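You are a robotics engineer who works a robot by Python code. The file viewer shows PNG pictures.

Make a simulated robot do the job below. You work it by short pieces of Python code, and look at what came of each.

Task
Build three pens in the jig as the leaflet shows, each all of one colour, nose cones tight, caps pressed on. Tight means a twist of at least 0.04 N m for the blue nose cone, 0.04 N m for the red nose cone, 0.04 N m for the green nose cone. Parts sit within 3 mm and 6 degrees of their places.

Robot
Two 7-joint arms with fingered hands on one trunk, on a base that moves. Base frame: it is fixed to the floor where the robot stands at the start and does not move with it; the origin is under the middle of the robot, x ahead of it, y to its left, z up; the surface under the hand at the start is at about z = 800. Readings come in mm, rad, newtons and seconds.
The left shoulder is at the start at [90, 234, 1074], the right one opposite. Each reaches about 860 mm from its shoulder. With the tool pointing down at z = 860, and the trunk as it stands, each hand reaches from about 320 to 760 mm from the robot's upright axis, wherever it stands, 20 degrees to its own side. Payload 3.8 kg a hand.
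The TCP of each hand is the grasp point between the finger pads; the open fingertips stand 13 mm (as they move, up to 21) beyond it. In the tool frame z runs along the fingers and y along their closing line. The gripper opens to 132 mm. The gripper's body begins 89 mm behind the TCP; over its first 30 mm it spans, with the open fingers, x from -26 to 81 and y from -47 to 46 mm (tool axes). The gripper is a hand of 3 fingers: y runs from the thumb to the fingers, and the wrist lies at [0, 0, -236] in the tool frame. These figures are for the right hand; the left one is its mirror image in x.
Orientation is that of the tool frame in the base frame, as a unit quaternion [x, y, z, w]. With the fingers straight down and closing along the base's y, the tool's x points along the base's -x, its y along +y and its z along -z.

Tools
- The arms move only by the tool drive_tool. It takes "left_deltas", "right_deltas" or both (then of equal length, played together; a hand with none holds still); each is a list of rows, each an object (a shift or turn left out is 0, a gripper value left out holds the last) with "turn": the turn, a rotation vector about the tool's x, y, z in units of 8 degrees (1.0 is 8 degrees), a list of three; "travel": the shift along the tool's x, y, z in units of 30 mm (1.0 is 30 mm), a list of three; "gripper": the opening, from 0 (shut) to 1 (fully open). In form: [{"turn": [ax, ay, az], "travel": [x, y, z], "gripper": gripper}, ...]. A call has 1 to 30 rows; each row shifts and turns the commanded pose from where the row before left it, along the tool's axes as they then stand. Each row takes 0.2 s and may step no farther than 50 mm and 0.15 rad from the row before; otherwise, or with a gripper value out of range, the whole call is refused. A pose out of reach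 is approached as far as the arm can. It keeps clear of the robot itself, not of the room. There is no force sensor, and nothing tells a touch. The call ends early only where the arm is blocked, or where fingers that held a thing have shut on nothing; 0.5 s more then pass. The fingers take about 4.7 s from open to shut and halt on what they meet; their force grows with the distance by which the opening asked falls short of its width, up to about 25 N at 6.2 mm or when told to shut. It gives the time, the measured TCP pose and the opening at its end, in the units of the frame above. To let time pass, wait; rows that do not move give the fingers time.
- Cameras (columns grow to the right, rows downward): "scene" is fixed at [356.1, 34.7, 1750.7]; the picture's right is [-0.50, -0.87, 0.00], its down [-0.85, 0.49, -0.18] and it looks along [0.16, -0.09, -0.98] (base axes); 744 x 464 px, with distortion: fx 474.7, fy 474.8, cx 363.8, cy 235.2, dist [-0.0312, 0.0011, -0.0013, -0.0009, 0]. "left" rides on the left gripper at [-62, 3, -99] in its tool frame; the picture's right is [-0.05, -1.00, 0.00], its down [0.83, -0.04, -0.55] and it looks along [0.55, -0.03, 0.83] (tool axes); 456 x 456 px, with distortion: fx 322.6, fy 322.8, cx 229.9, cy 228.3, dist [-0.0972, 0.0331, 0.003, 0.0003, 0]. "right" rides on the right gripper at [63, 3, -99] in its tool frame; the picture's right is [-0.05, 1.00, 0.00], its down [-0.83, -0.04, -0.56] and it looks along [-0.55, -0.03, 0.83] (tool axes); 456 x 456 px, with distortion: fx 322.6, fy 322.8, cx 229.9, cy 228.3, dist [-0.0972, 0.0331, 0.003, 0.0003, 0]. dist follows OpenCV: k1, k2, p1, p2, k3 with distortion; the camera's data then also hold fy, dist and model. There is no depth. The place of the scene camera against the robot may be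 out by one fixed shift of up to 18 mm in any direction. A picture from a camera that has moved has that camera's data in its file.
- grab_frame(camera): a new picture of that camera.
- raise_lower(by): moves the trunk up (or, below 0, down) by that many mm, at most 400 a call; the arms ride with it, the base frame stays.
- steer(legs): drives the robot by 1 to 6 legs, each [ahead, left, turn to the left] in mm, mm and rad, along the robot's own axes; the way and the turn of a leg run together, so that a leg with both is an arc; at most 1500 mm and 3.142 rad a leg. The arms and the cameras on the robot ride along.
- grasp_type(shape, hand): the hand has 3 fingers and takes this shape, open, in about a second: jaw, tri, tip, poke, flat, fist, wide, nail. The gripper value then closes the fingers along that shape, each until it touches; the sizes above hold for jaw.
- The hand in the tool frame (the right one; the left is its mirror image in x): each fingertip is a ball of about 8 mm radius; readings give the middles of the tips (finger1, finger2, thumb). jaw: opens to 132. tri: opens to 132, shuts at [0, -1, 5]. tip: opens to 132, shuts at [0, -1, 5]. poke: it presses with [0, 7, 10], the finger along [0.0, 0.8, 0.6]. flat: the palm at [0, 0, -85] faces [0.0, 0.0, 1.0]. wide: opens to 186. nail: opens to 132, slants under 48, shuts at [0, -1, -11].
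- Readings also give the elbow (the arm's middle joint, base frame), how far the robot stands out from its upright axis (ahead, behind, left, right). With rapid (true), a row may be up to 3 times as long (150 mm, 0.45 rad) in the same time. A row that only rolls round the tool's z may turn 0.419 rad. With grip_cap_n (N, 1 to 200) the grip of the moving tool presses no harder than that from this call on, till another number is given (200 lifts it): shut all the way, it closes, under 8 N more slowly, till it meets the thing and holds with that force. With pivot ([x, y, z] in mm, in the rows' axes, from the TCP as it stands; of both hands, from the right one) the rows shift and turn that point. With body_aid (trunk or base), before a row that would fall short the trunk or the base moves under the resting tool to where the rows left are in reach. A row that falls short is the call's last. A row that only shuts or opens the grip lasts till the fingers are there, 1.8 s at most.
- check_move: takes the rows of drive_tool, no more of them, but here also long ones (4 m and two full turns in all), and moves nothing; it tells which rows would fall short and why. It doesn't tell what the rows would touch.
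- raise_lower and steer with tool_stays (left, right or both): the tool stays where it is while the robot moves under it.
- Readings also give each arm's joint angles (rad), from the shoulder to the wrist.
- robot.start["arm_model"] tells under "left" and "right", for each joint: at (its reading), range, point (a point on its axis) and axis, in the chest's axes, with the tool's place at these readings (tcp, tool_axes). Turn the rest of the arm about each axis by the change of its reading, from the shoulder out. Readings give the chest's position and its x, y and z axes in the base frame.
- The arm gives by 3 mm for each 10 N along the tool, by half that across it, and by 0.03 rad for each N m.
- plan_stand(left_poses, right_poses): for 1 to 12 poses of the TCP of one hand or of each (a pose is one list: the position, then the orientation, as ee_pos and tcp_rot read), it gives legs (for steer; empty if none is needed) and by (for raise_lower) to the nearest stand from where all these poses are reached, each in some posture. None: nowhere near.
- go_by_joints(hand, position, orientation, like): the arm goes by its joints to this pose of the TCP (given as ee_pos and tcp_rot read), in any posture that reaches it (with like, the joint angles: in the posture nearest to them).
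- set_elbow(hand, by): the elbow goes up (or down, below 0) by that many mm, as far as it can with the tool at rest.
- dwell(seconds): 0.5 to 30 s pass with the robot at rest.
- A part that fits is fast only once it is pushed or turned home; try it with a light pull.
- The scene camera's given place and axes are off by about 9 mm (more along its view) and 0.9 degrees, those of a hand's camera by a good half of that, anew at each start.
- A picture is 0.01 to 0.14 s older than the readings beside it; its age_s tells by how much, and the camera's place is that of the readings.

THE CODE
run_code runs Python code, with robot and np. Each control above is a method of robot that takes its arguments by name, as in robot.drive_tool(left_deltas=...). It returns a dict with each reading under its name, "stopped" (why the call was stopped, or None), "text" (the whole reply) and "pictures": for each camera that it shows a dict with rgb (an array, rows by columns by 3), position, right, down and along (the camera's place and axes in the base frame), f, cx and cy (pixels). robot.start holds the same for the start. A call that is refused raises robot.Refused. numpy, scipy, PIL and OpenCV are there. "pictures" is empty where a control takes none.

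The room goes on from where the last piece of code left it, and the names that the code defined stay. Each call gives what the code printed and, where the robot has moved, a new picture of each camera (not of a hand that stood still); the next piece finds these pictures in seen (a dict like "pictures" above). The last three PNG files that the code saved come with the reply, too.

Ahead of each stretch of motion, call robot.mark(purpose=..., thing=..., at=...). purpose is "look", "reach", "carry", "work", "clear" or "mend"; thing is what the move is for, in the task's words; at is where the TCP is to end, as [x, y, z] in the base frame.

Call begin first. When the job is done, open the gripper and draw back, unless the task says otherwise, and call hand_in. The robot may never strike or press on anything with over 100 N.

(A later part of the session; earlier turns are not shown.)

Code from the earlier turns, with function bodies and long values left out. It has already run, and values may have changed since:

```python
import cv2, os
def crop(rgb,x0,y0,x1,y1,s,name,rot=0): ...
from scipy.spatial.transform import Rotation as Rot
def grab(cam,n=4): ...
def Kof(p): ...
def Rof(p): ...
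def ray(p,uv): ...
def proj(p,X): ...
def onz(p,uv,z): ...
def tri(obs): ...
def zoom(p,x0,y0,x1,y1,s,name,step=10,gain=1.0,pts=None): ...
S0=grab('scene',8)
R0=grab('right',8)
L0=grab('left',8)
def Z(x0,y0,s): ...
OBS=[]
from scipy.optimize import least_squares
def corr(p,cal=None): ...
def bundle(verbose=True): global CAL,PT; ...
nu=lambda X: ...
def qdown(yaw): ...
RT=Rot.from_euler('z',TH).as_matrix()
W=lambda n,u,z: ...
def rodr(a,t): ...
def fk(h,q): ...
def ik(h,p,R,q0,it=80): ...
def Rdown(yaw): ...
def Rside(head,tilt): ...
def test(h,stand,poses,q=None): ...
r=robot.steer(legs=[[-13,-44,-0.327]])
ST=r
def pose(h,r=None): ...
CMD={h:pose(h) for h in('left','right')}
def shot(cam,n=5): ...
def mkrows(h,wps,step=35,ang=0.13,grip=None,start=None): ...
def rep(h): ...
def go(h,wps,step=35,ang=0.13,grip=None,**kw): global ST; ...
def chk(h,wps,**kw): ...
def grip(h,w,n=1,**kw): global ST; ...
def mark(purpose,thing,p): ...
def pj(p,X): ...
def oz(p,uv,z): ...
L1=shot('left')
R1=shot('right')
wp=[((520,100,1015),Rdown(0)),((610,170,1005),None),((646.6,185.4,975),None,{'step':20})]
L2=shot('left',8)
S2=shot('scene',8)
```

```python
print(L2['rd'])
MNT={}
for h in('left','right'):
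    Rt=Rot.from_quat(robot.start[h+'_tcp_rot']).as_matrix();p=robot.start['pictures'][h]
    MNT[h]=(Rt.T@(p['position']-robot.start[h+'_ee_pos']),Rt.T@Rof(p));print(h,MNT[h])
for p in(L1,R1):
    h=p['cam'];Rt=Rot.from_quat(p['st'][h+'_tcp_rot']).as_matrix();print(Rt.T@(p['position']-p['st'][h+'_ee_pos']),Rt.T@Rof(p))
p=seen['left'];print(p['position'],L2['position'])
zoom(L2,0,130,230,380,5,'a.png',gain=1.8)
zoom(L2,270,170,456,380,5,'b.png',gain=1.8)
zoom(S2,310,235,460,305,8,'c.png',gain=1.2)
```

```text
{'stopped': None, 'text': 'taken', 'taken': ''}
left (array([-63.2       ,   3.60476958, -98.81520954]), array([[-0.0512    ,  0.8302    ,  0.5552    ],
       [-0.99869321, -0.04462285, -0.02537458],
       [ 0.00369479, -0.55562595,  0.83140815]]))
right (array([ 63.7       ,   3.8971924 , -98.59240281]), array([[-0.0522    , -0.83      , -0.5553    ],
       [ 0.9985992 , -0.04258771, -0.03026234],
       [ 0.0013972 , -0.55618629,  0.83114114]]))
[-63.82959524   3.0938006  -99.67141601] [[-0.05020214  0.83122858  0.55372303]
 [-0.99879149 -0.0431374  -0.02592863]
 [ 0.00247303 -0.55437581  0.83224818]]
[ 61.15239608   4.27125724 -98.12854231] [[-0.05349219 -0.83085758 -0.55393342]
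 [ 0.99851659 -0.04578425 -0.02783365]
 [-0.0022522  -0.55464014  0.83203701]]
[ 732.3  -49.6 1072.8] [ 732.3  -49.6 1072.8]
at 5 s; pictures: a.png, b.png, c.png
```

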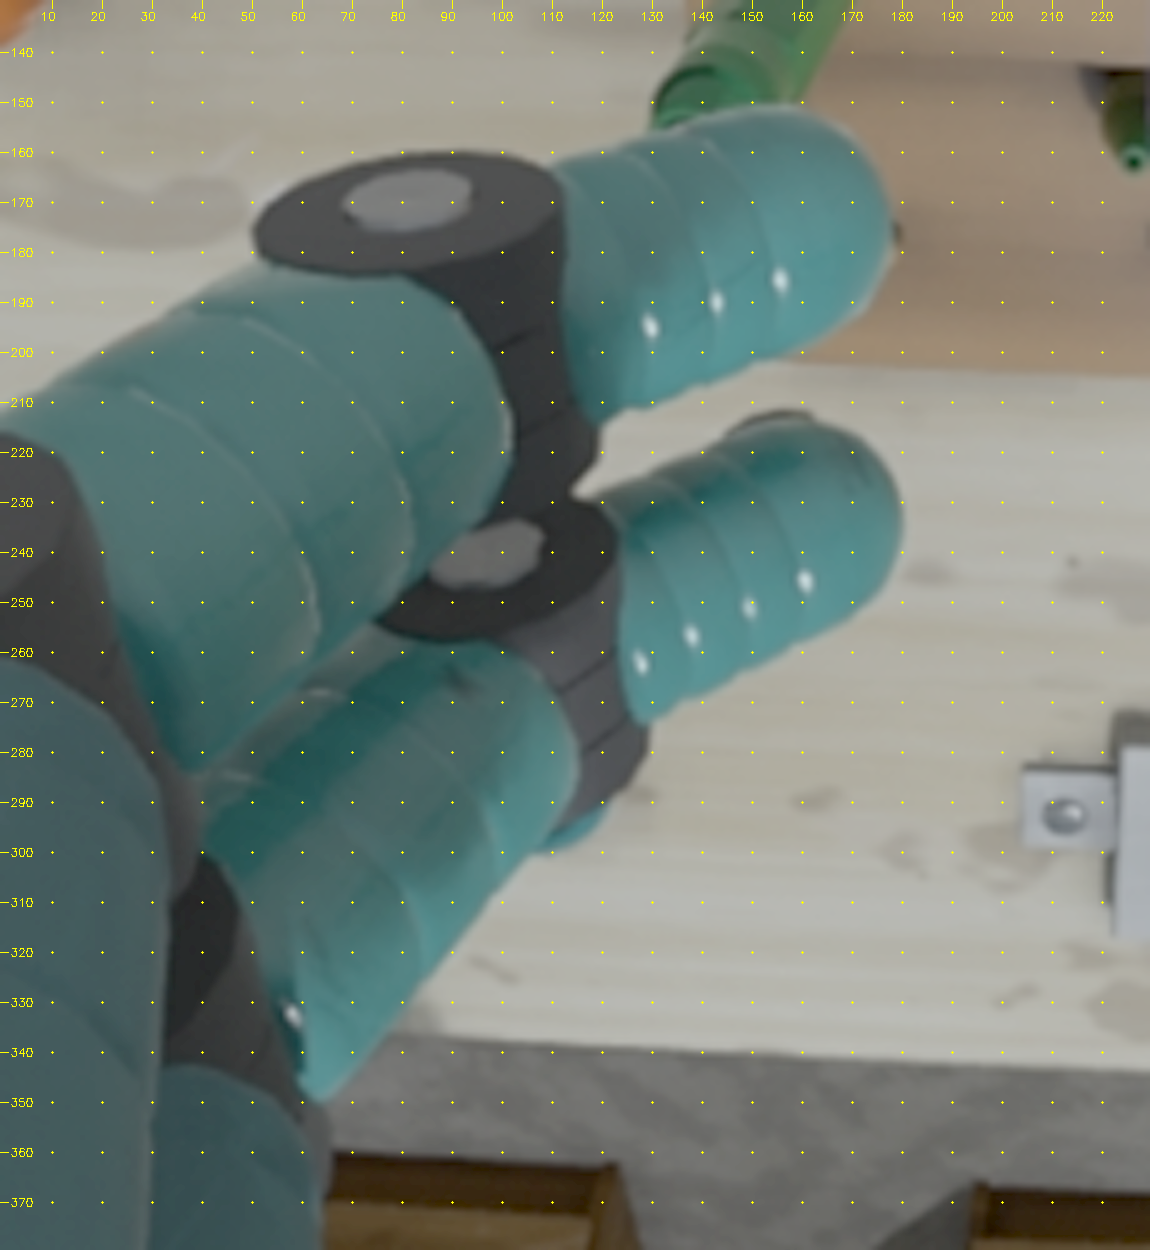

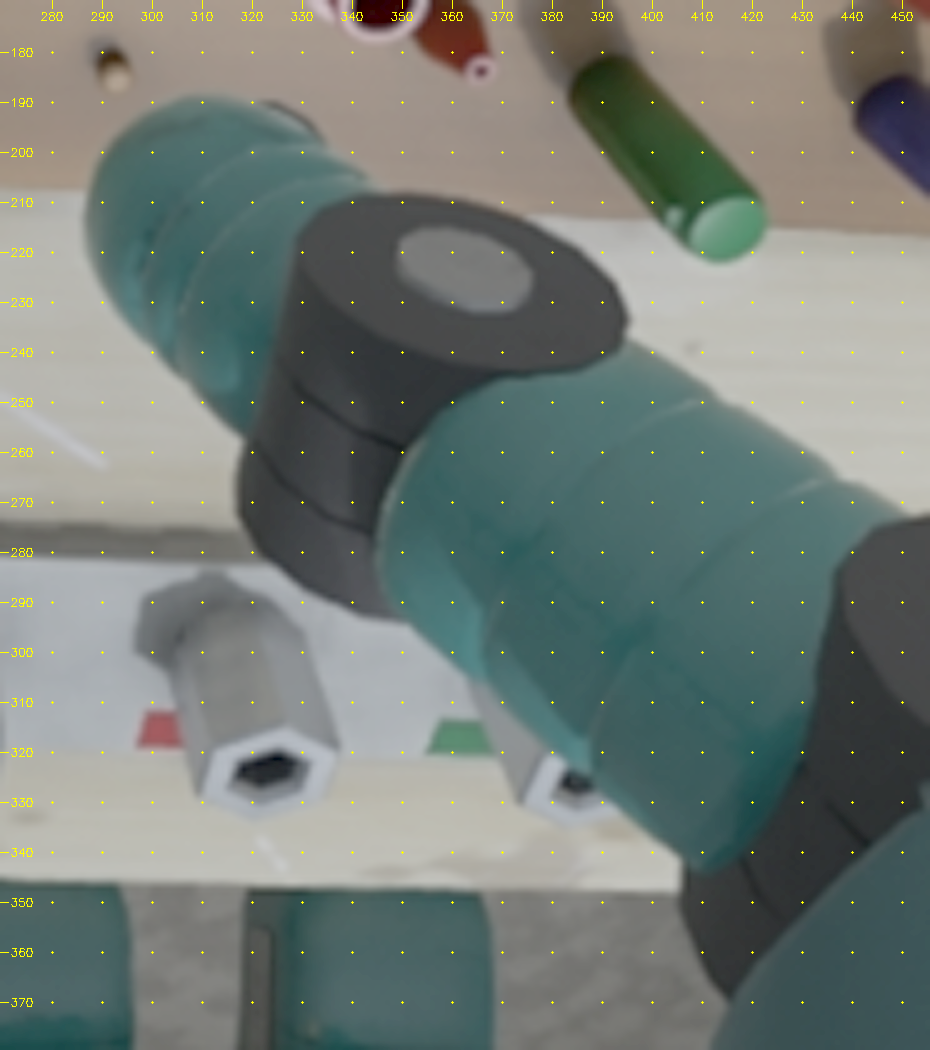

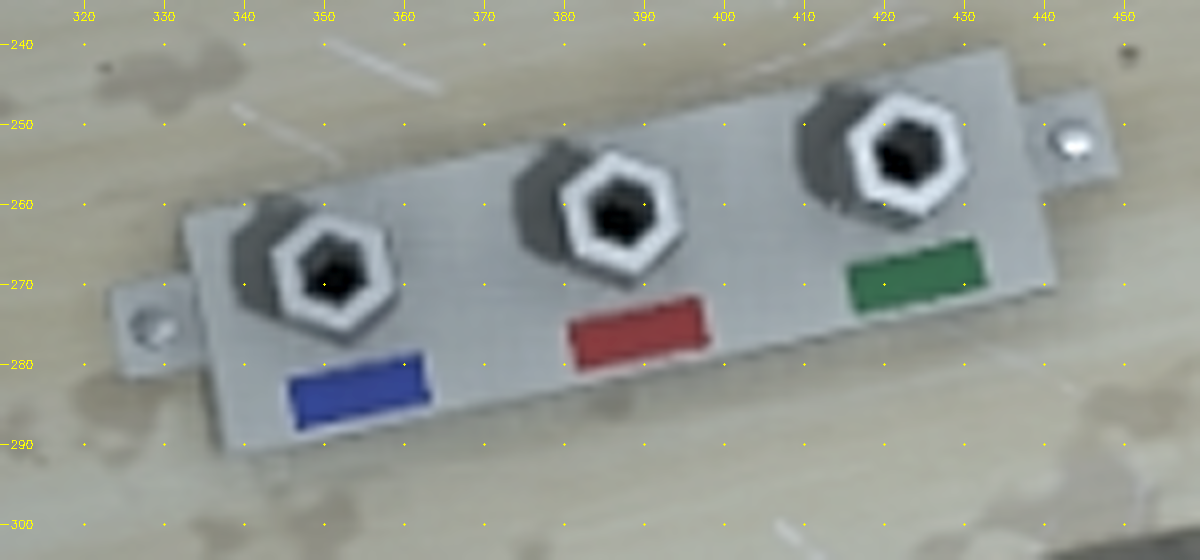

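```python
from scipy.ndimage import map_coordinates, gaussian_filter1d
def orth(R):
    u,_,v=np.linalg.svd(R);return u@v
MR=orth(np.array([[-0.0520,0.8303,0.5549],[-0.9986,-0.0438,-0.0280],[0.001,-0.5555,0.8315]]))
Mx=np.diag([-1.,1,1])
M0={'left':(np.array([-62.5,3.3,-98.9]),MR),'right':(np.array([62.5,3.3,-98.9]),Mx@MR@Mx)}
def tcp_est(p):
    h=p['cam'];t1,R1_=pose(h,p['st'])
    R2=RT.T@orth(Rof(p))@M0[h][1].T;Rm=orth(R1_+R2);t2=RT.T@p['position']-Rm@M0[h][0]
    return (t1+t2)/2,Rm
L0['st']=robot.start;R0['st']=robot.start
MC={c:np.zeros(6) for c in('scene','left','right')}
def tcp_of(p,d=None):
    if 'T0' not in p: p['T0']=tcp_est(p)
    t,R=p['T0'];d=p.get('d',np.zeros(6)) if d is None else d
    return t+d[:3],Rot.from_rotvec(d[3:]).as_matrix()@R
def mount(h,mc=None):
    c=(MC if mc is None else mc)[h];return M0[h][0]+c[:3],M0[h][1]@Rot.from_rotvec(c[3:]).as_matrix()
def cam_of(p,mc=None,d=None):
    if p['cam']=='scene':
        c=(MC if mc is None else mc)['scene'];return RT.T@p['position']+c[:3],RT.T@orth(Rof(p))@Rot.from_rotvec(c[3:]).as_matrix()
    t,R=tcp_of(p,d);mt,mR=mount(p['cam'],mc);return t+R@mt,R@mR
def pix(p,c):
    c=np.atleast_2d(c);x=c[:,0]/c[:,2];y=c[:,1]/c[:,2];k1,k2,p1,p2,_=p['dist'];r2=x*x+y*y;f=1+k1*r2+k2*r2*r2
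    return np.c_[p['f']*(x*f+2*p1*x*y+p2*(r2+2*x*x))+p['cx'],p['fy']*(y*f+p1*(r2+2*y*y)+2*p2*x*y)+p['cy']]
def unpix(p,uv):
    n=cv2.undistortPointsIter(np.array(uv,float).reshape(-1,1,2),Kof(p),np.array(p['dist'],float),None,None,(3,50,1e-9))[:,0]
    d=np.c_[n,np.ones(len(n))];return d/np.linalg.norm(d,axis=1)[:,None]
def pj(p,X,mc=None,d=None):
    o,R=cam_of(p,mc,d);return pix(p,(np.atleast_2d(np.array(X,float))-o)@R)
def pjt(p,X):
    o,R=mount(p['cam']);return pix(p,(np.atleast_2d(np.array(X,float))-o)@R)
def rayT(p,uv):
    o,R=cam_of(p);return o,R@unpix(p,uv)[0]
def oz(p,uv,z):
    o,d=rayT(p,uv);return o+d*(z-o[2])/d[2]
def triT(obs):
    A=np.zeros((3,3));b=np.zeros(3)
    for p,uv in obs:
        o,d=rayT(p,uv);M=np.eye(3)-np.outer(d,d);A+=M;b+=M@o
    X=np.linalg.solve(A+1e-9*np.eye(3),b);return X,[np.round(pj(p,X)[0]-uv,1) for p,uv in obs]
def edge(p,q,nrm,rng=2.5):
    ts=np.arange(-rng-1,rng+1.01,.1);P_=np.array(q)+ts[:,None]*nrm
    if 'fl' not in p: p['fl']=p['rgb'].astype(float)
    pr=np.stack([map_coordinates(p['fl'][...,c],[P_[:,1],P_[:,0]],order=1,mode='nearest') for c in range(3)],1)
    g=np.linalg.norm(gaussian_filter1d(pr,5,axis=0,order=1),axis=1)*10;g[:10]=0;g[-10:]=0;i=g.argmax();return P_[i],g[i]
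def ballpts(p,z,pts,c):
    c=z(*c);out=[]
    for q in pts:
        q=z(*q);n=(q-c)/np.linalg.norm(q-c);out.append(edge(p,q,n,1.5)[0])
    return unpix(p,out)
za,zb=Z(0,130,5),Z(270,170,5)
BALL=[('left',ballpts(L2,za,[(780,106),(830,120),(870,155),(890,200),(893,250),(882,285),(855,322),(810,350)],(770,232)),(-12,25.75,5.3)),
('left',ballpts(L2,za,[(825,423),(845,430),(880,460),(899,500),(902,535),(890,580),(865,610)],(790,530)),(12,25.75,5.3)),
('left',ballpts(L2,zb,[(210,96),(160,107),(120,135),(95,175),(85,220),(92,265),(115,305)],(208,220)),(0,-27.0,4.4))]
OB=[(p,k,uv,s*(1.4 if p is R0 and k[:3] in('con','ref') or k[:2] in('rk','rb') else 1)) for p,k,uv,s in OBS if not(p is S0 and k in('sockG','sockR'))]
def add(p,z,D,s=0.35):
    for k,v in D.items(): OB.append((p,k,z(*np.mean(np.atleast_2d(v),0)),s))
add(S0,Z(310,235,8),{'sockB':(333,273),'sockR':(621,212),'sockG':(908,153),'boltL':(154,329),'lb1':(288,381),'lb4':(297,431)})
add(L1,Z(10,25,5),{'sockG':[(1140,198),(1227,258),(1221,359),(1130,406),(1048,349),(1049,248)],'sockR':[(678,181),(766,237),(772,339),(690,388),(602,334),(593,232)],
'sockB':[(222,166),(316,219),(335,326),(263,377),(171,324),(147,220)],'lg1':(1032,383),'lg2':(1220,392),'lg3':(1215,463),'lg4':(1030,454),'lr1':(642,367),'lr2':(830,374),'lr3':(832,446),'lr4':(648,438),'lb2':(444,364),'lb3':(454,435),'lb4':(275,431),'boltL':(87,235),'boltR':(1399,284)})
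add(L2,Z(120,65,7),{'barB':(861,698),'conG':(748,682),'peg2':(807,825)})
add(L2,Z(276,90,7),{'barR':(494,562),'conB':(174,490),'conR':(631,659),'peg3':(121,668),'capG':(977,881)})
add(L2,Z(195,260,7),{'sockB':[(435,373),(530,410),(518,475),(427,505),(339,472),(342,406)],'sockR':[(924,386),(1002,423),(976,486),(880,519),(806,486),(824,419)],'boltL':(126,233),'lb1':(305,351),'lb4':(302,403),'lr1':(729,365),'lr4':(716,417),'lg1':(1143,377),'lg4':(1122,426)})
from scipy.sparse import lil_matrix
def BA(show=()):
    global MC,LM
    names=sorted({k for p,k,uv,s in OB if len({id(o[0]) for o in OB if o[1]==k})>1})
    X0=[LM[n] if n in globals().get('LM',{}) else triT([(p,uv) for p,k,uv,s in OB if k==n])[0] for n in names]
    cams=['scene','left','right'];sg={'scene':[10]*3+[.01]*3,'left':[3]*3+[.006]*3,'right':[3]*3+[.006]*3}
    G={}
    for p,k,uv,s in OB:
        if k in names: g=G.setdefault(id(p),[p,[],[],[]]);g[1].append(names.index(k));g[2].append(uv);g[3].append(s)
    G=list(G.values());nG=len(G)
    def f(x,parts=False):
        mc={c:x[6*i:6*i+6] for i,c in enumerate(cams)};rad=x[18];D=x[19:19+6*nG].reshape(-1,6);X=x[19+6*nG:].reshape(-1,3)
        r=[mc[c]/sg[c] for c in cams]+[(D/([.6]*3+[.0015]*3)).ravel(),[(rad-8)/.3]]
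        for (p,ix,uv,s),d in zip(G,D): r.append(((pj(p,X[ix],mc,d)-np.array(uv))/np.array(s)[:,None]).ravel())
        for h,dirs,c in BALL:
            o,R=mount(h,mc);r.append((np.linalg.norm(np.cross(dirs@R.T,np.array(c)-o),axis=1)-rad)/.25)
        return r if parts else np.concatenate(r)
    s=least_squares(f,np.concatenate([MC[c] for c in cams]+[[8]]+[g[0].get('d',np.zeros(6)) for g in G]+X0),loss='soft_l1',f_scale=2,x_scale='jac')
    x=s.x;MC={c:x[6*i:6*i+6] for i,c in enumerate(cams)}
    sd=np.sqrt(np.diag(np.linalg.pinv(s.jac.T@s.jac)))
    for g,d in zip(G,x[19:19+6*nG].reshape(-1,6)): g[0]['d']=d
    LM=dict(zip(names,x[19+6*nG:].reshape(-1,3)))
    print('rms',np.sqrt(np.mean(s.fun**2)).round(2),'max',np.abs(s.fun).max().round(1),'rad',x[18].round(2));
    for i,c in enumerate(cams): print(c,MC[c].round(4),sd[6*i:6*i+6].round(4))
    print('pose d',[g[0]['d'][:3].round(1).tolist() for g in G])
    print('; '.join('%s %s'%(n,LM[n].round(1)) for n in names if show=='all' or n[:3] in show))
BA('all')
```

```text
rms 0.5 max 3.5 rad 7.88
scene [ 6.2725  2.8603 -5.1063  0.0053  0.0029  0.0084] [5.295  4.6524 2.5653 0.0057 0.0053 0.0027]
left [ 5.6213 -0.3525  8.1137 -0.0046 -0.002   0.0038] [0.4642 0.3874 0.7159 0.0035 0.0032 0.0024]
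right [ 0.0652 -3.0012 -0.6143 -0.0017 -0.0099 -0.0003] [1.7538 1.7671 1.6667 0.004  0.004  0.0032]
pose d [[-0.0, 0.0, 0.0], [0.0, -0.1, 0.0], [-0.2, 0.2, 0.0], [0.1, 0.3, 0.0], [0.1, -0.4, -0.0]]
barB [644.8 180.5 922. ]; barG [645.4 230.5 921.5]; barR [644.7 130.4 922. ]; boltL [441.5 197.5 806.4]; boltR [440.8 -36.8 809.2]; capB [583.  -14.8 859.1]; capG [583.8  40.7 858.1]; capR [583.3 -69.4 858.2]; conB [614.6 132.2 835.4]; conG [609.7 188.  835.2]; conR [597.6  76.4 835.6]; j1 [405.7 -24.7 812. ]; j2 [465.4 -24.9 813.8]; lb1 [421.3 167.4 812. ]; lb2 [421.  133.6 812.2]; lb3 [408.6 133.5 812.5]; lb4 [408.7 167.4 812.1]; lg1 [421.   27.2 812.7]; lg2 [420.8  -6.5 812.4]; lg3 [408.5  -6.5 813.3]; lg4 [408.6  27.1 812.9]; lr1 [421.3  97.3 812.2]; lr2 [421.   63.6 812.2]; lr3 [408.5  63.5 812.8]; lr4 [408.7  97.3 812.4]; peg1 [584.5 230.3 815.6]; peg2 [584.  180.  816.9]; peg3 [583.7 130.2 816. ]; rbB [644.3 -70.2 832.3]; rbG [643.9 -25.3 833.1]; rbK [643.6  19.9 833.9]; rbR [643.7  65.  833.6]; refB [644.2 -69.9 938.7]; refG [644.2 -25.3 938.2]; refK [644.3  19.7 938.4]; refR [644.6  65.1 939.3]; rk1 [557.6 254.7 808.4]; rk2 [557.4 -94.1 807.2]; rk3 [623.3 -94.4 833.1]; rk4 [665.  -94.7 834.5]; rk5 [624.9 254.3 832.8]; sockB [441.7 150.7 846. ]; sockG [441.2  10.4 845.8]; sockR [441.3  80.5 846.5]
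at 5 s; pictures: none, as the robot has not moved
```

```python
def circ(c,r,n=24,a0=0): a=np.radians(a0)+np.arange(n)*2*np.pi/n;return np.array(c,float)+r*np.c_[np.cos(a),np.sin(a),0*a]
za,zb=Z(120,65,7),Z(276,90,7)
def oncyl(p,uv,c,r):
    o,d=rayT(p,uv);q=o[:2]-np.array(c)[:2];a=d[:2]@d[:2];b=q@d[:2];t=(-b-np.sqrt(max(0,b*b-a*(q@q-r*r))))/a;X=o+t*d
    return X[2].round(1),np.degrees(np.arctan2(X[1]-c[1],X[0]-c[0])).round(1)
print('B',oncyl(L2,za(858,502),LM['barB'],6.8),'G',oncyl(L2,za(192,471),LM['barG'],6.8),'R',oncyl(L2,zb(425,364),LM['barR'],6.8),oncyl(L2,zb(346,403),LM['barR'],6.8))
print('shoulder',oncyl(L2,za(858,560),LM['barB'],5.9))
pts=[]
for k in('barB','barG','barR'):
    c=LM[k];pts+=[circ(c,3.95),circ(c,3.1),circ(c-[0,0,9],5.9),circ(c-[0,0,24],6.8,6),circ([c[0],c[1],833],6.8,6)]
for k in('conB','conG','conR'):
    c=LM[k];pts+=[circ(c,2.5,12),circ([c[0],c[1],811],5.7)]
pts=pj(L2,np.vstack(pts))
zoom(L2,200,95,320,195,11,'a.png',gain=1.9,pts=pts)
zoom(L2,280,95,400,195,11,'b.png',gain=1.9,pts=pts)
print('step edge',[oz(L2,uv,833).round(1) for uv in(za(400,533),za(720,548),za(1100,567),zb(140,400),zb(900,450))])
```

```text
B (np.float64(901.1), np.float64(0.4)) G (np.float64(901.4), np.float64(-5.7)) R (np.float64(900.8), np.float64(3.6)) (np.float64(901.0), np.float64(59.8))
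shoulder (np.float64(911.3), np.float64(2.8))
step edge [array([624.2, 225.4, 833. ]), array([623.9, 191.5, 833. ]), array([623.8, 151. , 833. ]), array([623.7, 136.8, 833. ]), array([623.5,  51.6, 833. ])]
at 5 s; pictures: a.png, b.png
```

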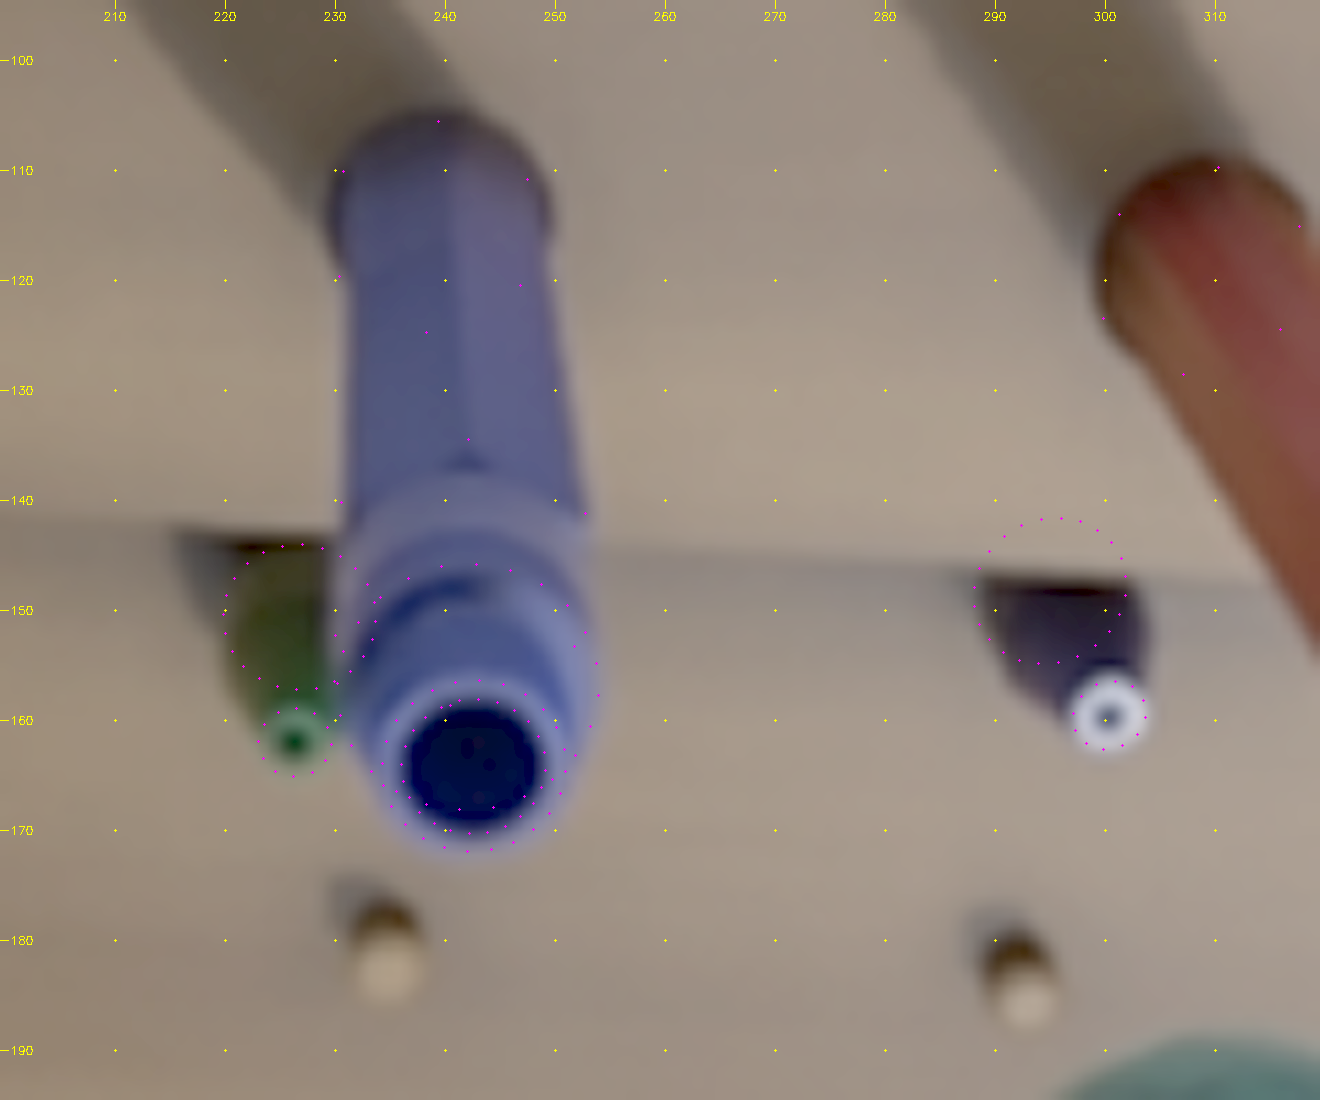

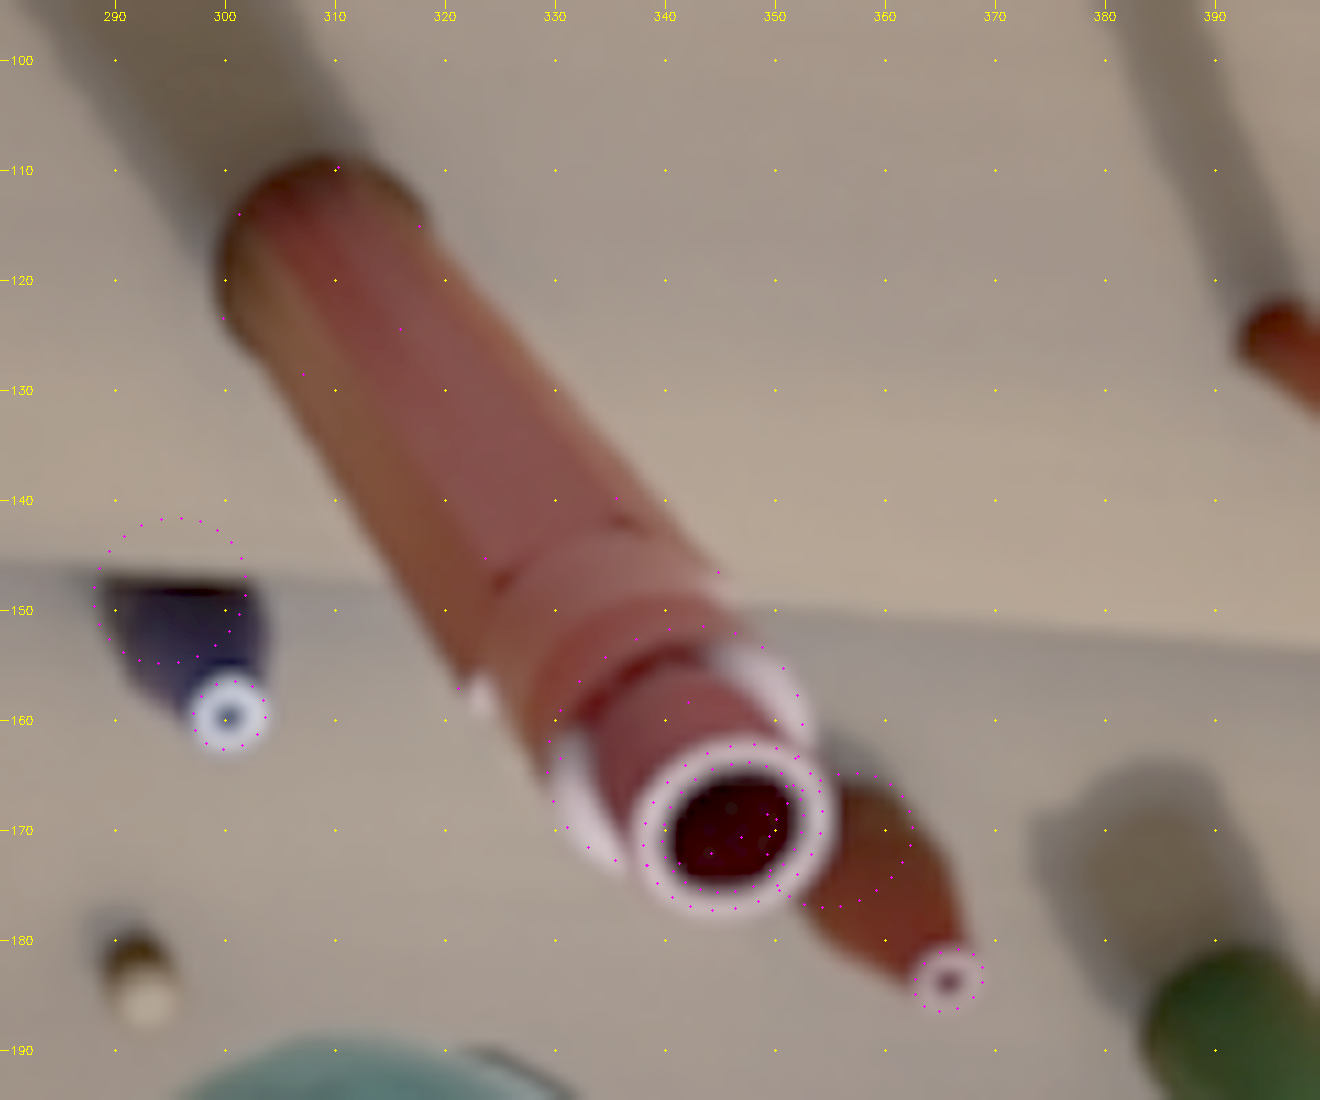

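```python
za,zb=Z(0,130,5),Z(270,170,5)
f=lambda x:np.r_[(pjt(L2,[[-12-x[0],x[1],x[2]],[12-x[0],x[1],x[2]],[-x[0],x[3],x[4]]])-np.array([za(408,200),za(489,556),zb(466,269)])).ravel()]
s=least_squares(f,[9,35,-20,-35,-20]);print(s.x,s.fun)
print(tcp_of(L2)[0],np.degrees(Rot.from_matrix(tcp_of(L2)[1]@Rdown(0).T).as_rotvec()),CMD['left'][0])
print(tcp_of(L1)[0],pose('left',L1['st'])[0])
```

```text
[  8.49974713  41.58712722 -11.03837516 -37.87593249 -13.59546716] [ 0.37310811 -0.07745516 -0.42711423  0.09578144  0.         -0.        ]
[647.48407209 186.14050945 974.14649791] [ 0.17227361  0.0838161  -0.19482067] [646.6 185.4 975. ]
[ 428.59816396   15.20623619 1020.66812193] [ 427.83929633   14.95982998 1020.3       ]
at 5 s; pictures: none, as the robot has not moved
```

```python
CMD['left']=((tcp_of(L2)[0]+CMD['left'][0])/2,orth(tcp_of(L2)[1]+CMD['left'][1]))
RB=Rdown(-60);GO=np.array([0,2.85,0])
tb=lambda c,z,R=RB:np.array([c[0],c[1],z])-R@GO
go('left',[(tb(LM['barB'],937),RB)],grip=20)
L3=shot('left');print(tcp_of(L3)[0]-CMD['left'][0])
pts=[]
for k in('barB','barG','barR'):
    c=LM[k];pts+=[circ(c,3.95),circ([c[0],c[1],901],6.7,6),circ([c[0],c[1],833],6.7,6)]
for k in('conB','conG','conR','peg1','peg2','peg3'): pts+=[circ(LM[k],2.5,12)]
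zoom(L3,110,80,370,290,5,'a.png',gain=1.7,pts=pj(L3,np.vstack(pts)))
```

```text
left t 7.3 pos [644.  178.1 936.2] err [ 1.7 -1.  -0.8] rot err deg [-0.04 -0.11  0.05] w 20.5 q [2.075, 0.944, -1.285, 1.033, -1.47, 1.714, -2.054] tips [[-12.7, 16.9, 5.0], [11.8, 17.5, 4.6], [-0.5, -19.7, 3.9]] stopped None
[ 1.38490245 -1.0787986  -0.74162302]
at 7 s; pictures: scene, left, a.png
```

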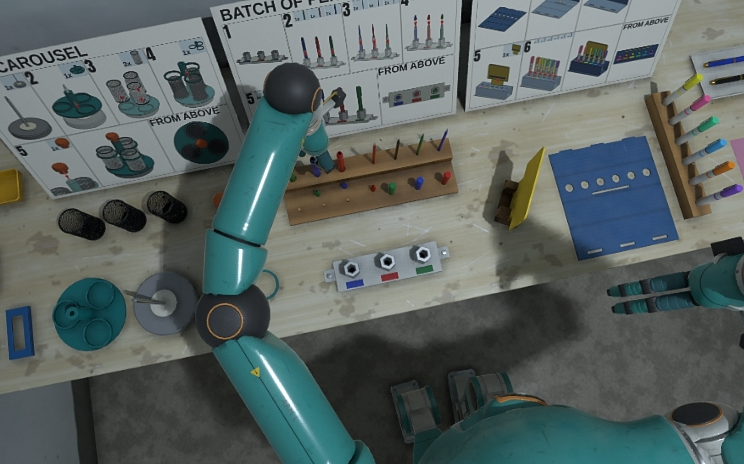

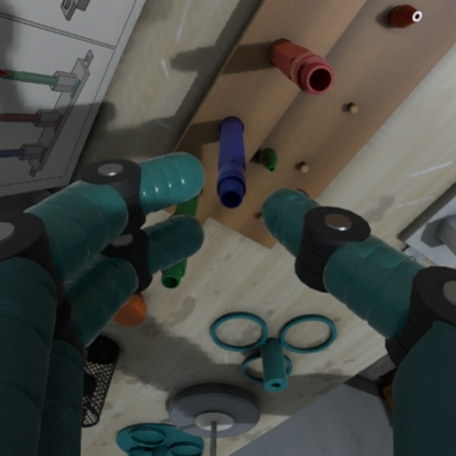

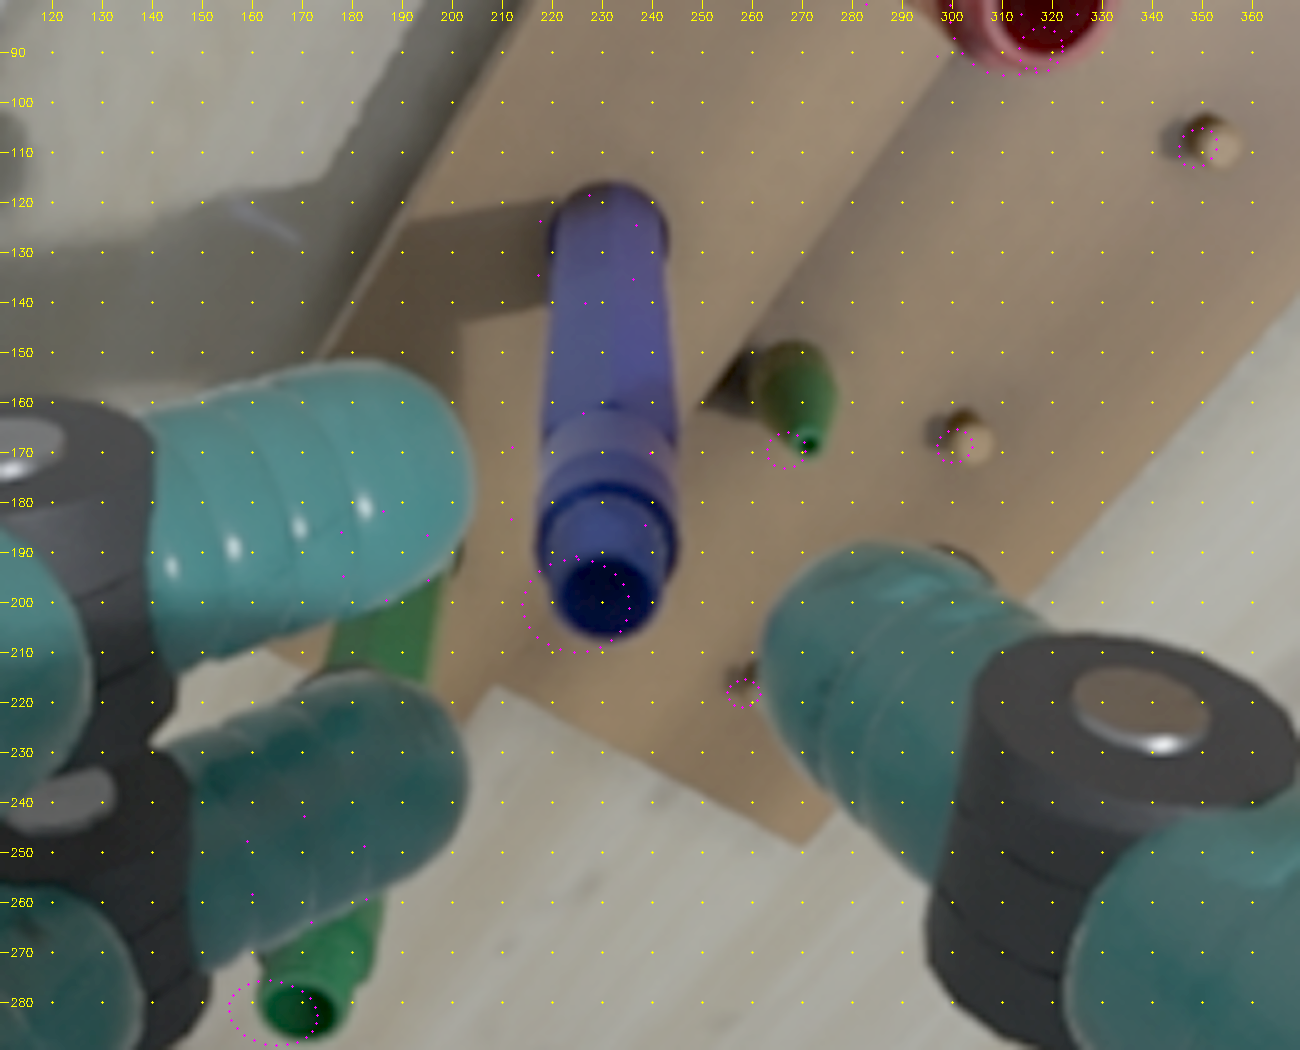

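```python
zoom(L3,260,0,440,125,7,'a.png',gain=1.5)
add(L3,Z(110,80,5),{'barB':(604,595),'barG':(300,1011),'conG':(808,444),'peg2':(972,442),'peg3':(1221,145),'rk1':(801,846)})
def blob(p,uv,r,dark=True):
    g=p['rgb'].astype(float).max(2);uv=np.array(uv,float);Y,X=np.mgrid[:g.shape[0],:g.shape[1]]
    for i in range(6):
        m=np.hypot(X-uv[0],Y-uv[1])<r;v=g[m]*(1 if dark else -1);lo,hi=np.percentile(v,[3,85]);w=np.clip((0.5*(lo+hi)-v)/(0.4*(hi-lo))+.5,0,1);uv=np.array([w@X[m],w@Y[m]])/w.sum()
    return uv
a=blob(L3,(319,80),13.5);b=blob(L3,(417,17),3.5);print(a,b)
OB+=[(L3,'barR',a,.35),(L3,'conR',b,.35)]
BA(('bar','con','soc'))
t,R=tcp_of(L3);print('barrel in tool',R.T@(LM['barB']-t))
```

```text
[319.58018917  79.2786724 ] [416.81930492  16.00760911]
rms 0.51 max 3.0 rad 7.95
scene [ 7.1603  1.3757 -6.4568  0.003   0.0019  0.0099] [5.1533 4.4438 2.3424 0.0054 0.005  0.0026]
left [ 5.639  -0.6124  9.0117 -0.0084 -0.0043  0.0036] [0.4276 0.2867 0.6532 0.0025 0.0024 0.002 ]
right [ 0.124  -3.07   -0.05    0.0007 -0.0086  0.0022] [1.6631 1.6861 1.5912 0.0035 0.0037 0.0029]
pose d [[0.0, -0.0, 0.0], [0.0, -0.1, 0.0], [-0.2, 0.1, 0.2], [-0.1, 0.2, 0.1], [-0.3, -1.1, -0.2], [0.6, 0.8, 0.0]]
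barB [643.8 179.9 921.1]; barG [644.  229.7 921.4]; barR [643.6 129.8 921.1]; conB [613.3 131.8 834.8]; conG [608.3 187.5 834.3]; conR [596.3  76.3 835.1]; sockB [440.6 150.6 846. ]; sockG [440.   10.6 845.6]; sockR [440.2  80.5 846.5]
barrel in tool [ 1.24496273  0.08462889 15.18930469]
at 7 s; pictures: a.png
```

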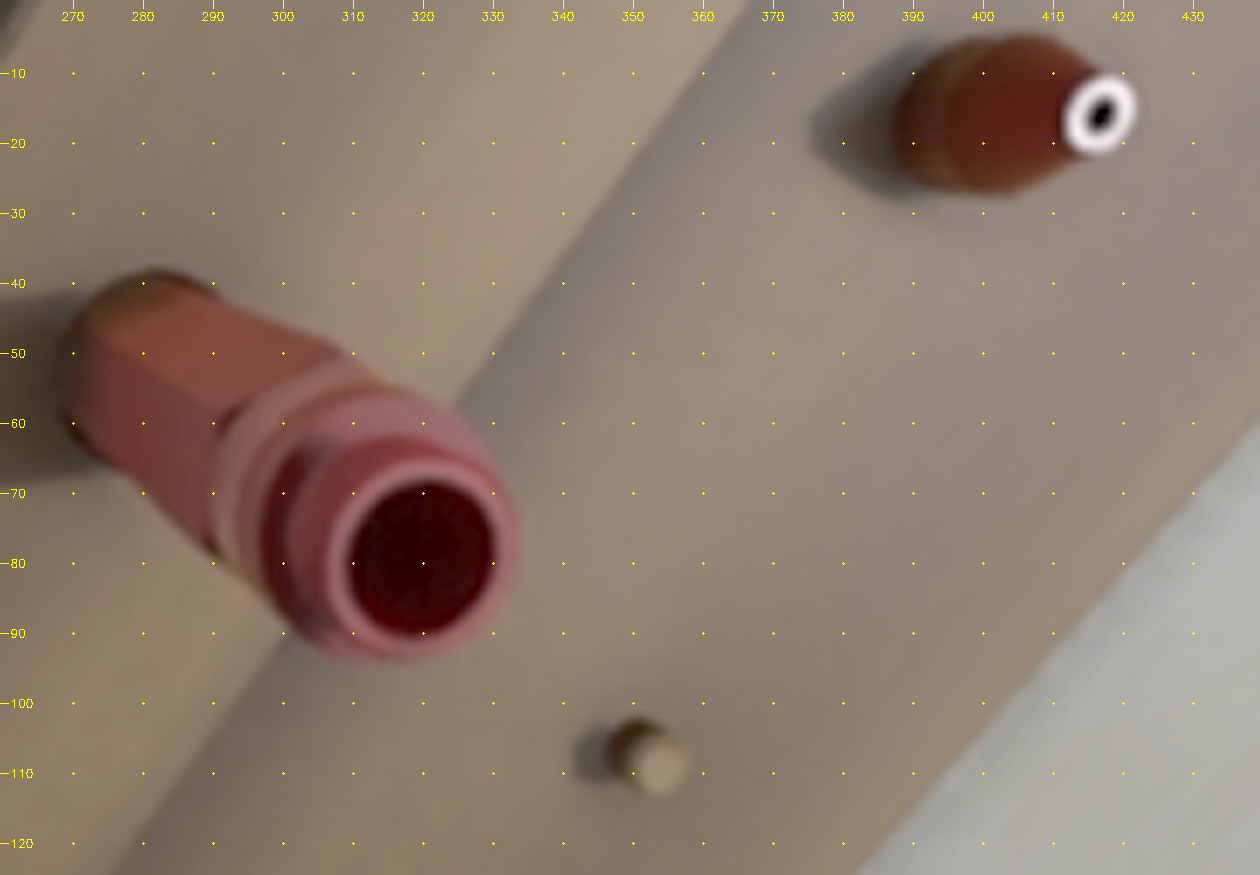

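```python
CMD['left']=(tcp_of(L3)[0],orth(tcp_of(L3)[1]+CMD['left'][1]))
go('left',[(tb(LM['barB'],922),RB),(tb(LM['barB'],899.5),RB)],step=14)
L4=shot('left');print(tcp_of(L4)[0]-CMD['left'][0])
def intool(p,uv,zt):
    o,R=mount(p['cam']);d=R@unpix(p,uv)[0];return o+d*(zt-o[2])/d[2]
a=blob(L4,pj(L4,LM['barB'])[0],12.5);print(a,pj(L4,LM['barB']),intool(L4,a,tcp_of(L4)[0][2]-921.1))
zoom(L4,130,120,340,300,6,'a.png',gain=1.9,pts=np.vstack([a,pj(L4,circ(LM['barB'],3))]))
```

```text
left t 8.5 pos [639.1 178.2 900.1] err [-2.2 -0.2  0.6] rot err deg [0.04 0.11 0.22] w 20.5 q [2.011, 0.96, -1.29, 1.101, -1.484, 1.651, -2.021] tips [[-12.7, 16.9, 5.0], [11.8, 17.5, 4.6], [-0.5, -19.7, 3.9]] stopped None
[-1.56650308 -0.10458635  0.83394438]
[217.98922672 258.85065482] [[215.41516085 255.27012891]] [  0.50326655   3.49850299 -20.76605562]
at 8 s; pictures: scene, left, a.png
```

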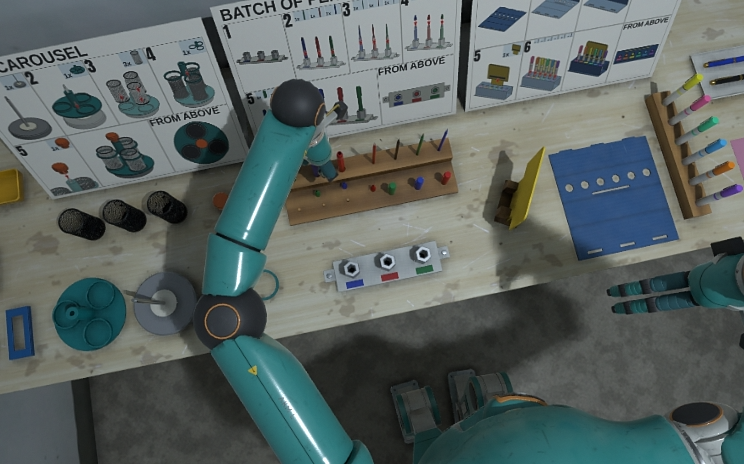

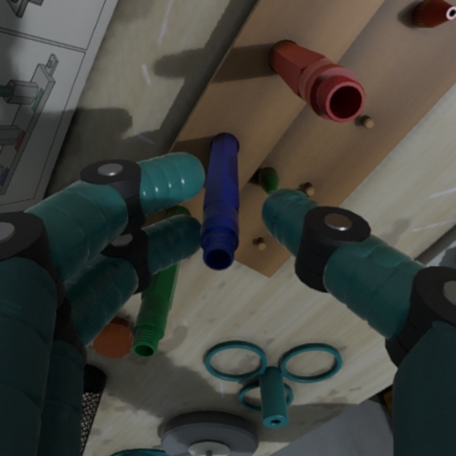

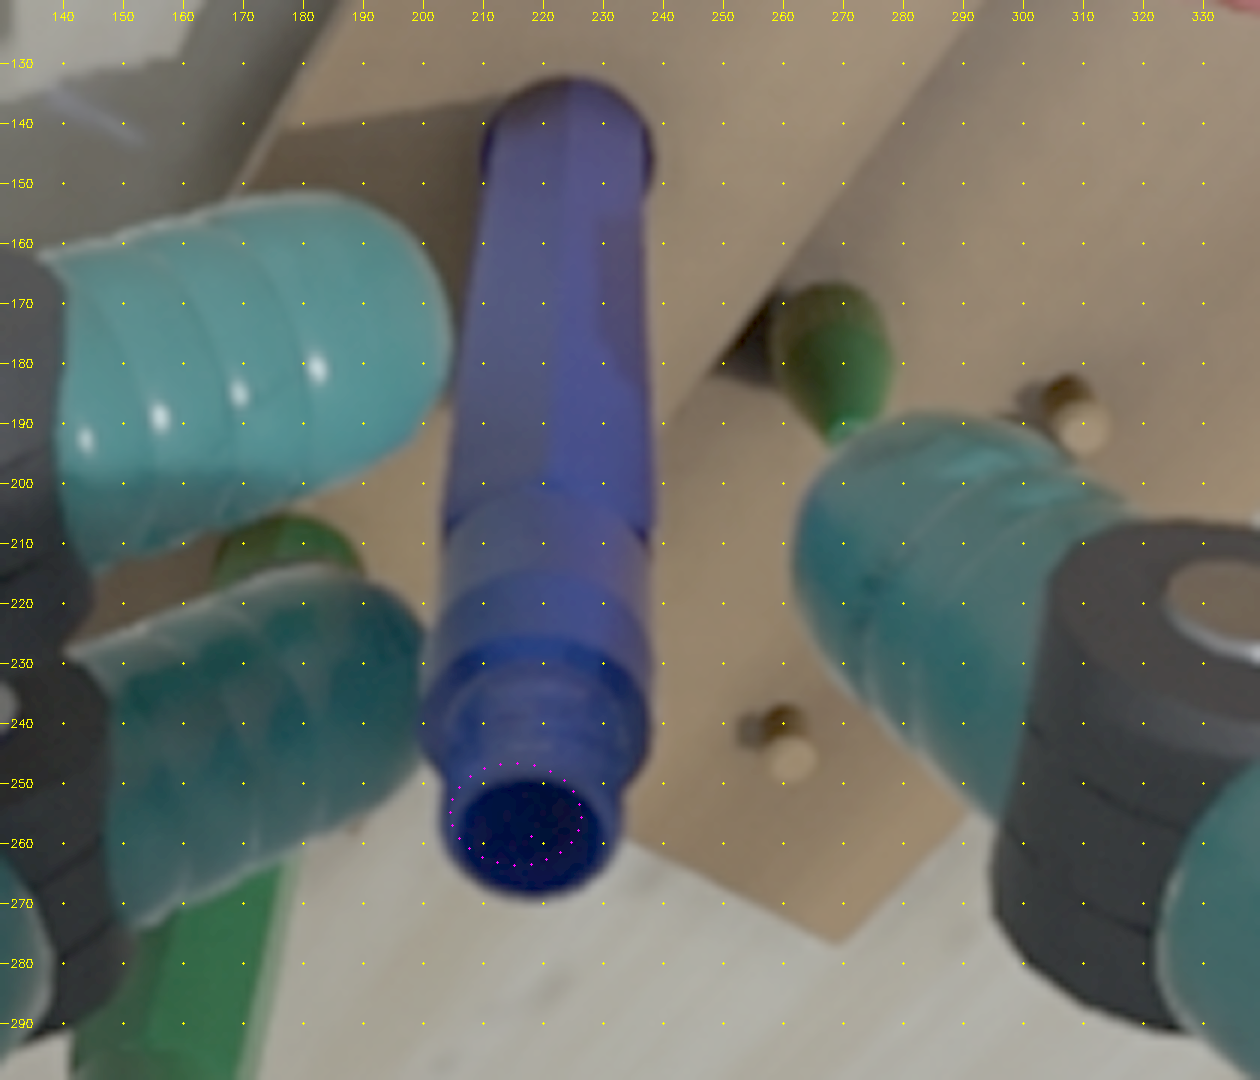

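```python
add(L4,Z(130,120,6),{'barB':(531,832),'peg2':(1081,426),'peg1':(791,756),'rk1':(838,946)})
OB+=[(L4,'barR',blob(L4,(346,102),21),.4),(L4,'barG',blob(L4,(145,350),9.5),.5)]
grip('left',0,1,grip_cap_n=10)
L5=shot('left')
zoom(L5,130,120,340,300,6,'a.png',gain=1.9)
```

```text
left t 10.1 pos [639.1 178.5 900. ] err [-2.2  0.1  0.5] rot err deg [-0.11  0.04  0.22] w 1.1 q [2.011, 0.962, -1.29, 1.101, -1.484, 1.651, -2.021] tips [[-12.2, 8.2, 4.9], [11.9, 9.3, 4.9], [0.5, -8.5, 4.0]] stopped None
at 10 s; pictures: scene, left, a.png
```

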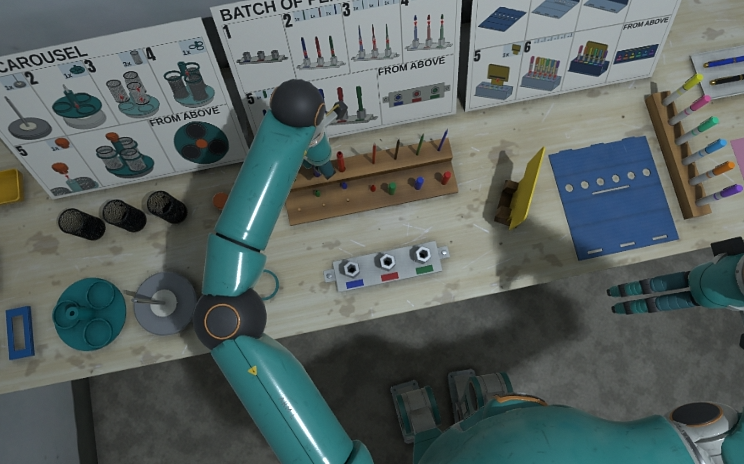

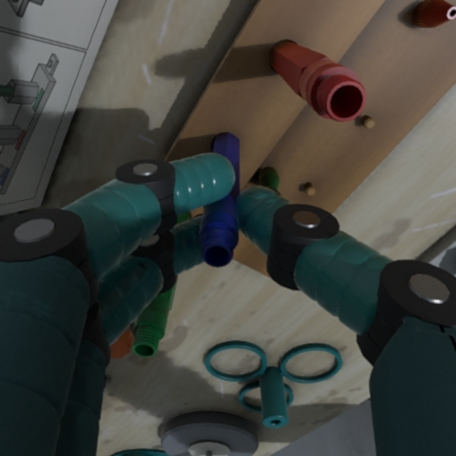

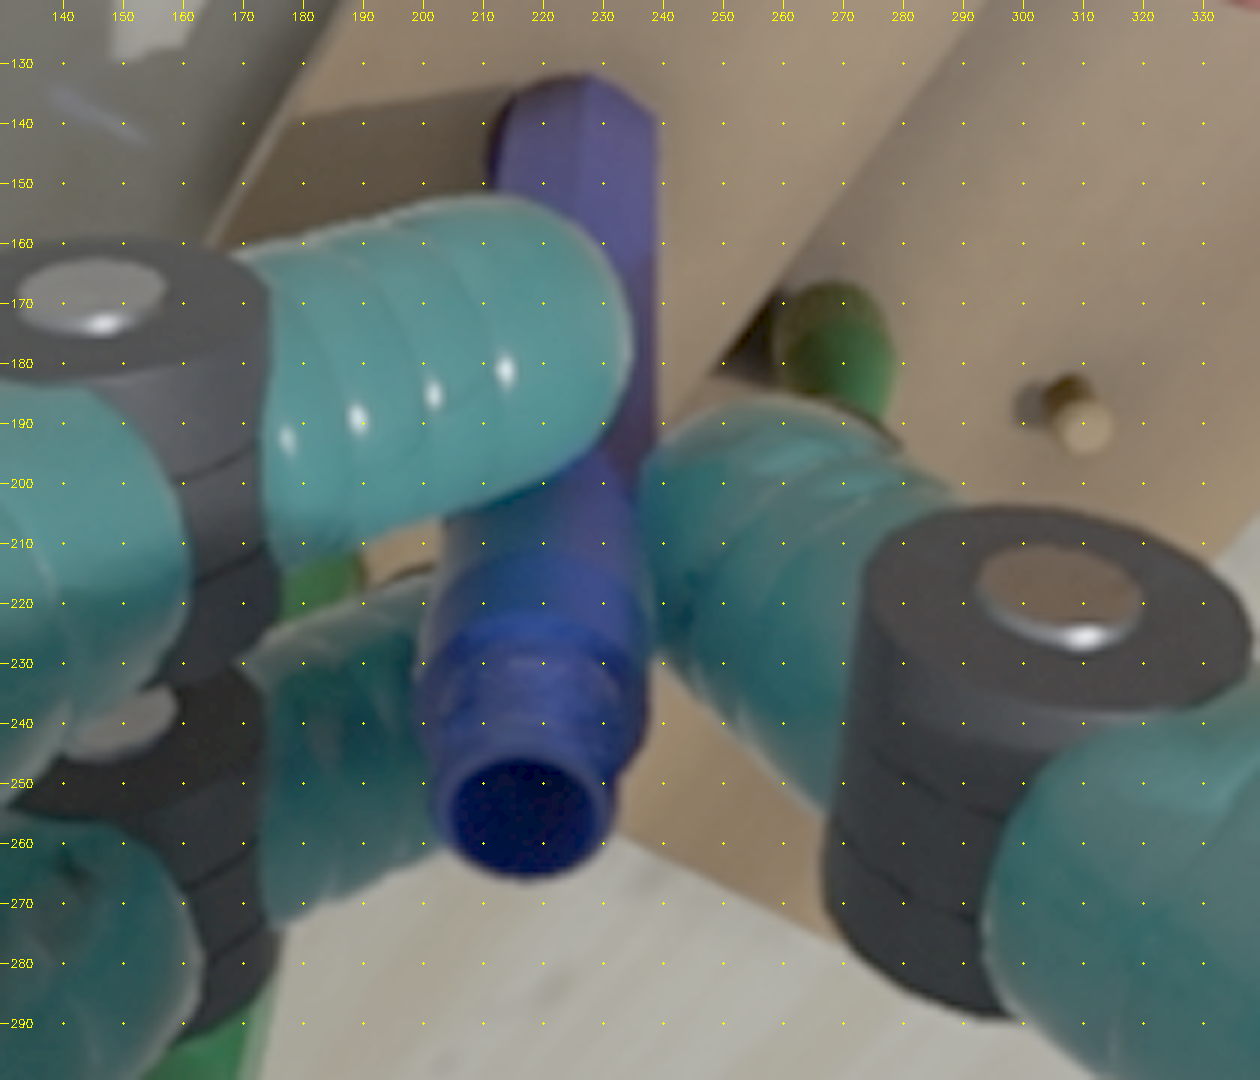

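```python
mark('carry','blue barrel',tb(LM['sockB'],902))
p0=CMD['left'][0].copy()
go('left',[(p0+[0,0,8],None,{'n':2}),(p0+[0,0,32],None,{'n':3}),(p0+[0,0,55],None,{'n':2})])
L6=shot('left')
zoom(L6,160,90,300,280,6,'a.png',gain=1.9)
```

```text
left t 12.0 pos [641.4 178.2 955.2] err [-0.  -0.2  0.7] rot err deg [-0.11  0.04  0.22] w 1.1 q [2.101, 0.949, -1.271, 1.03, -1.466, 1.751, -2.051] tips [[-12.2, 8.2, 4.9], [12.1, 8.1, 5.3], [0.2, -7.6, 4.0]] stopped None
at 12 s; pictures: scene, left, a.png
```

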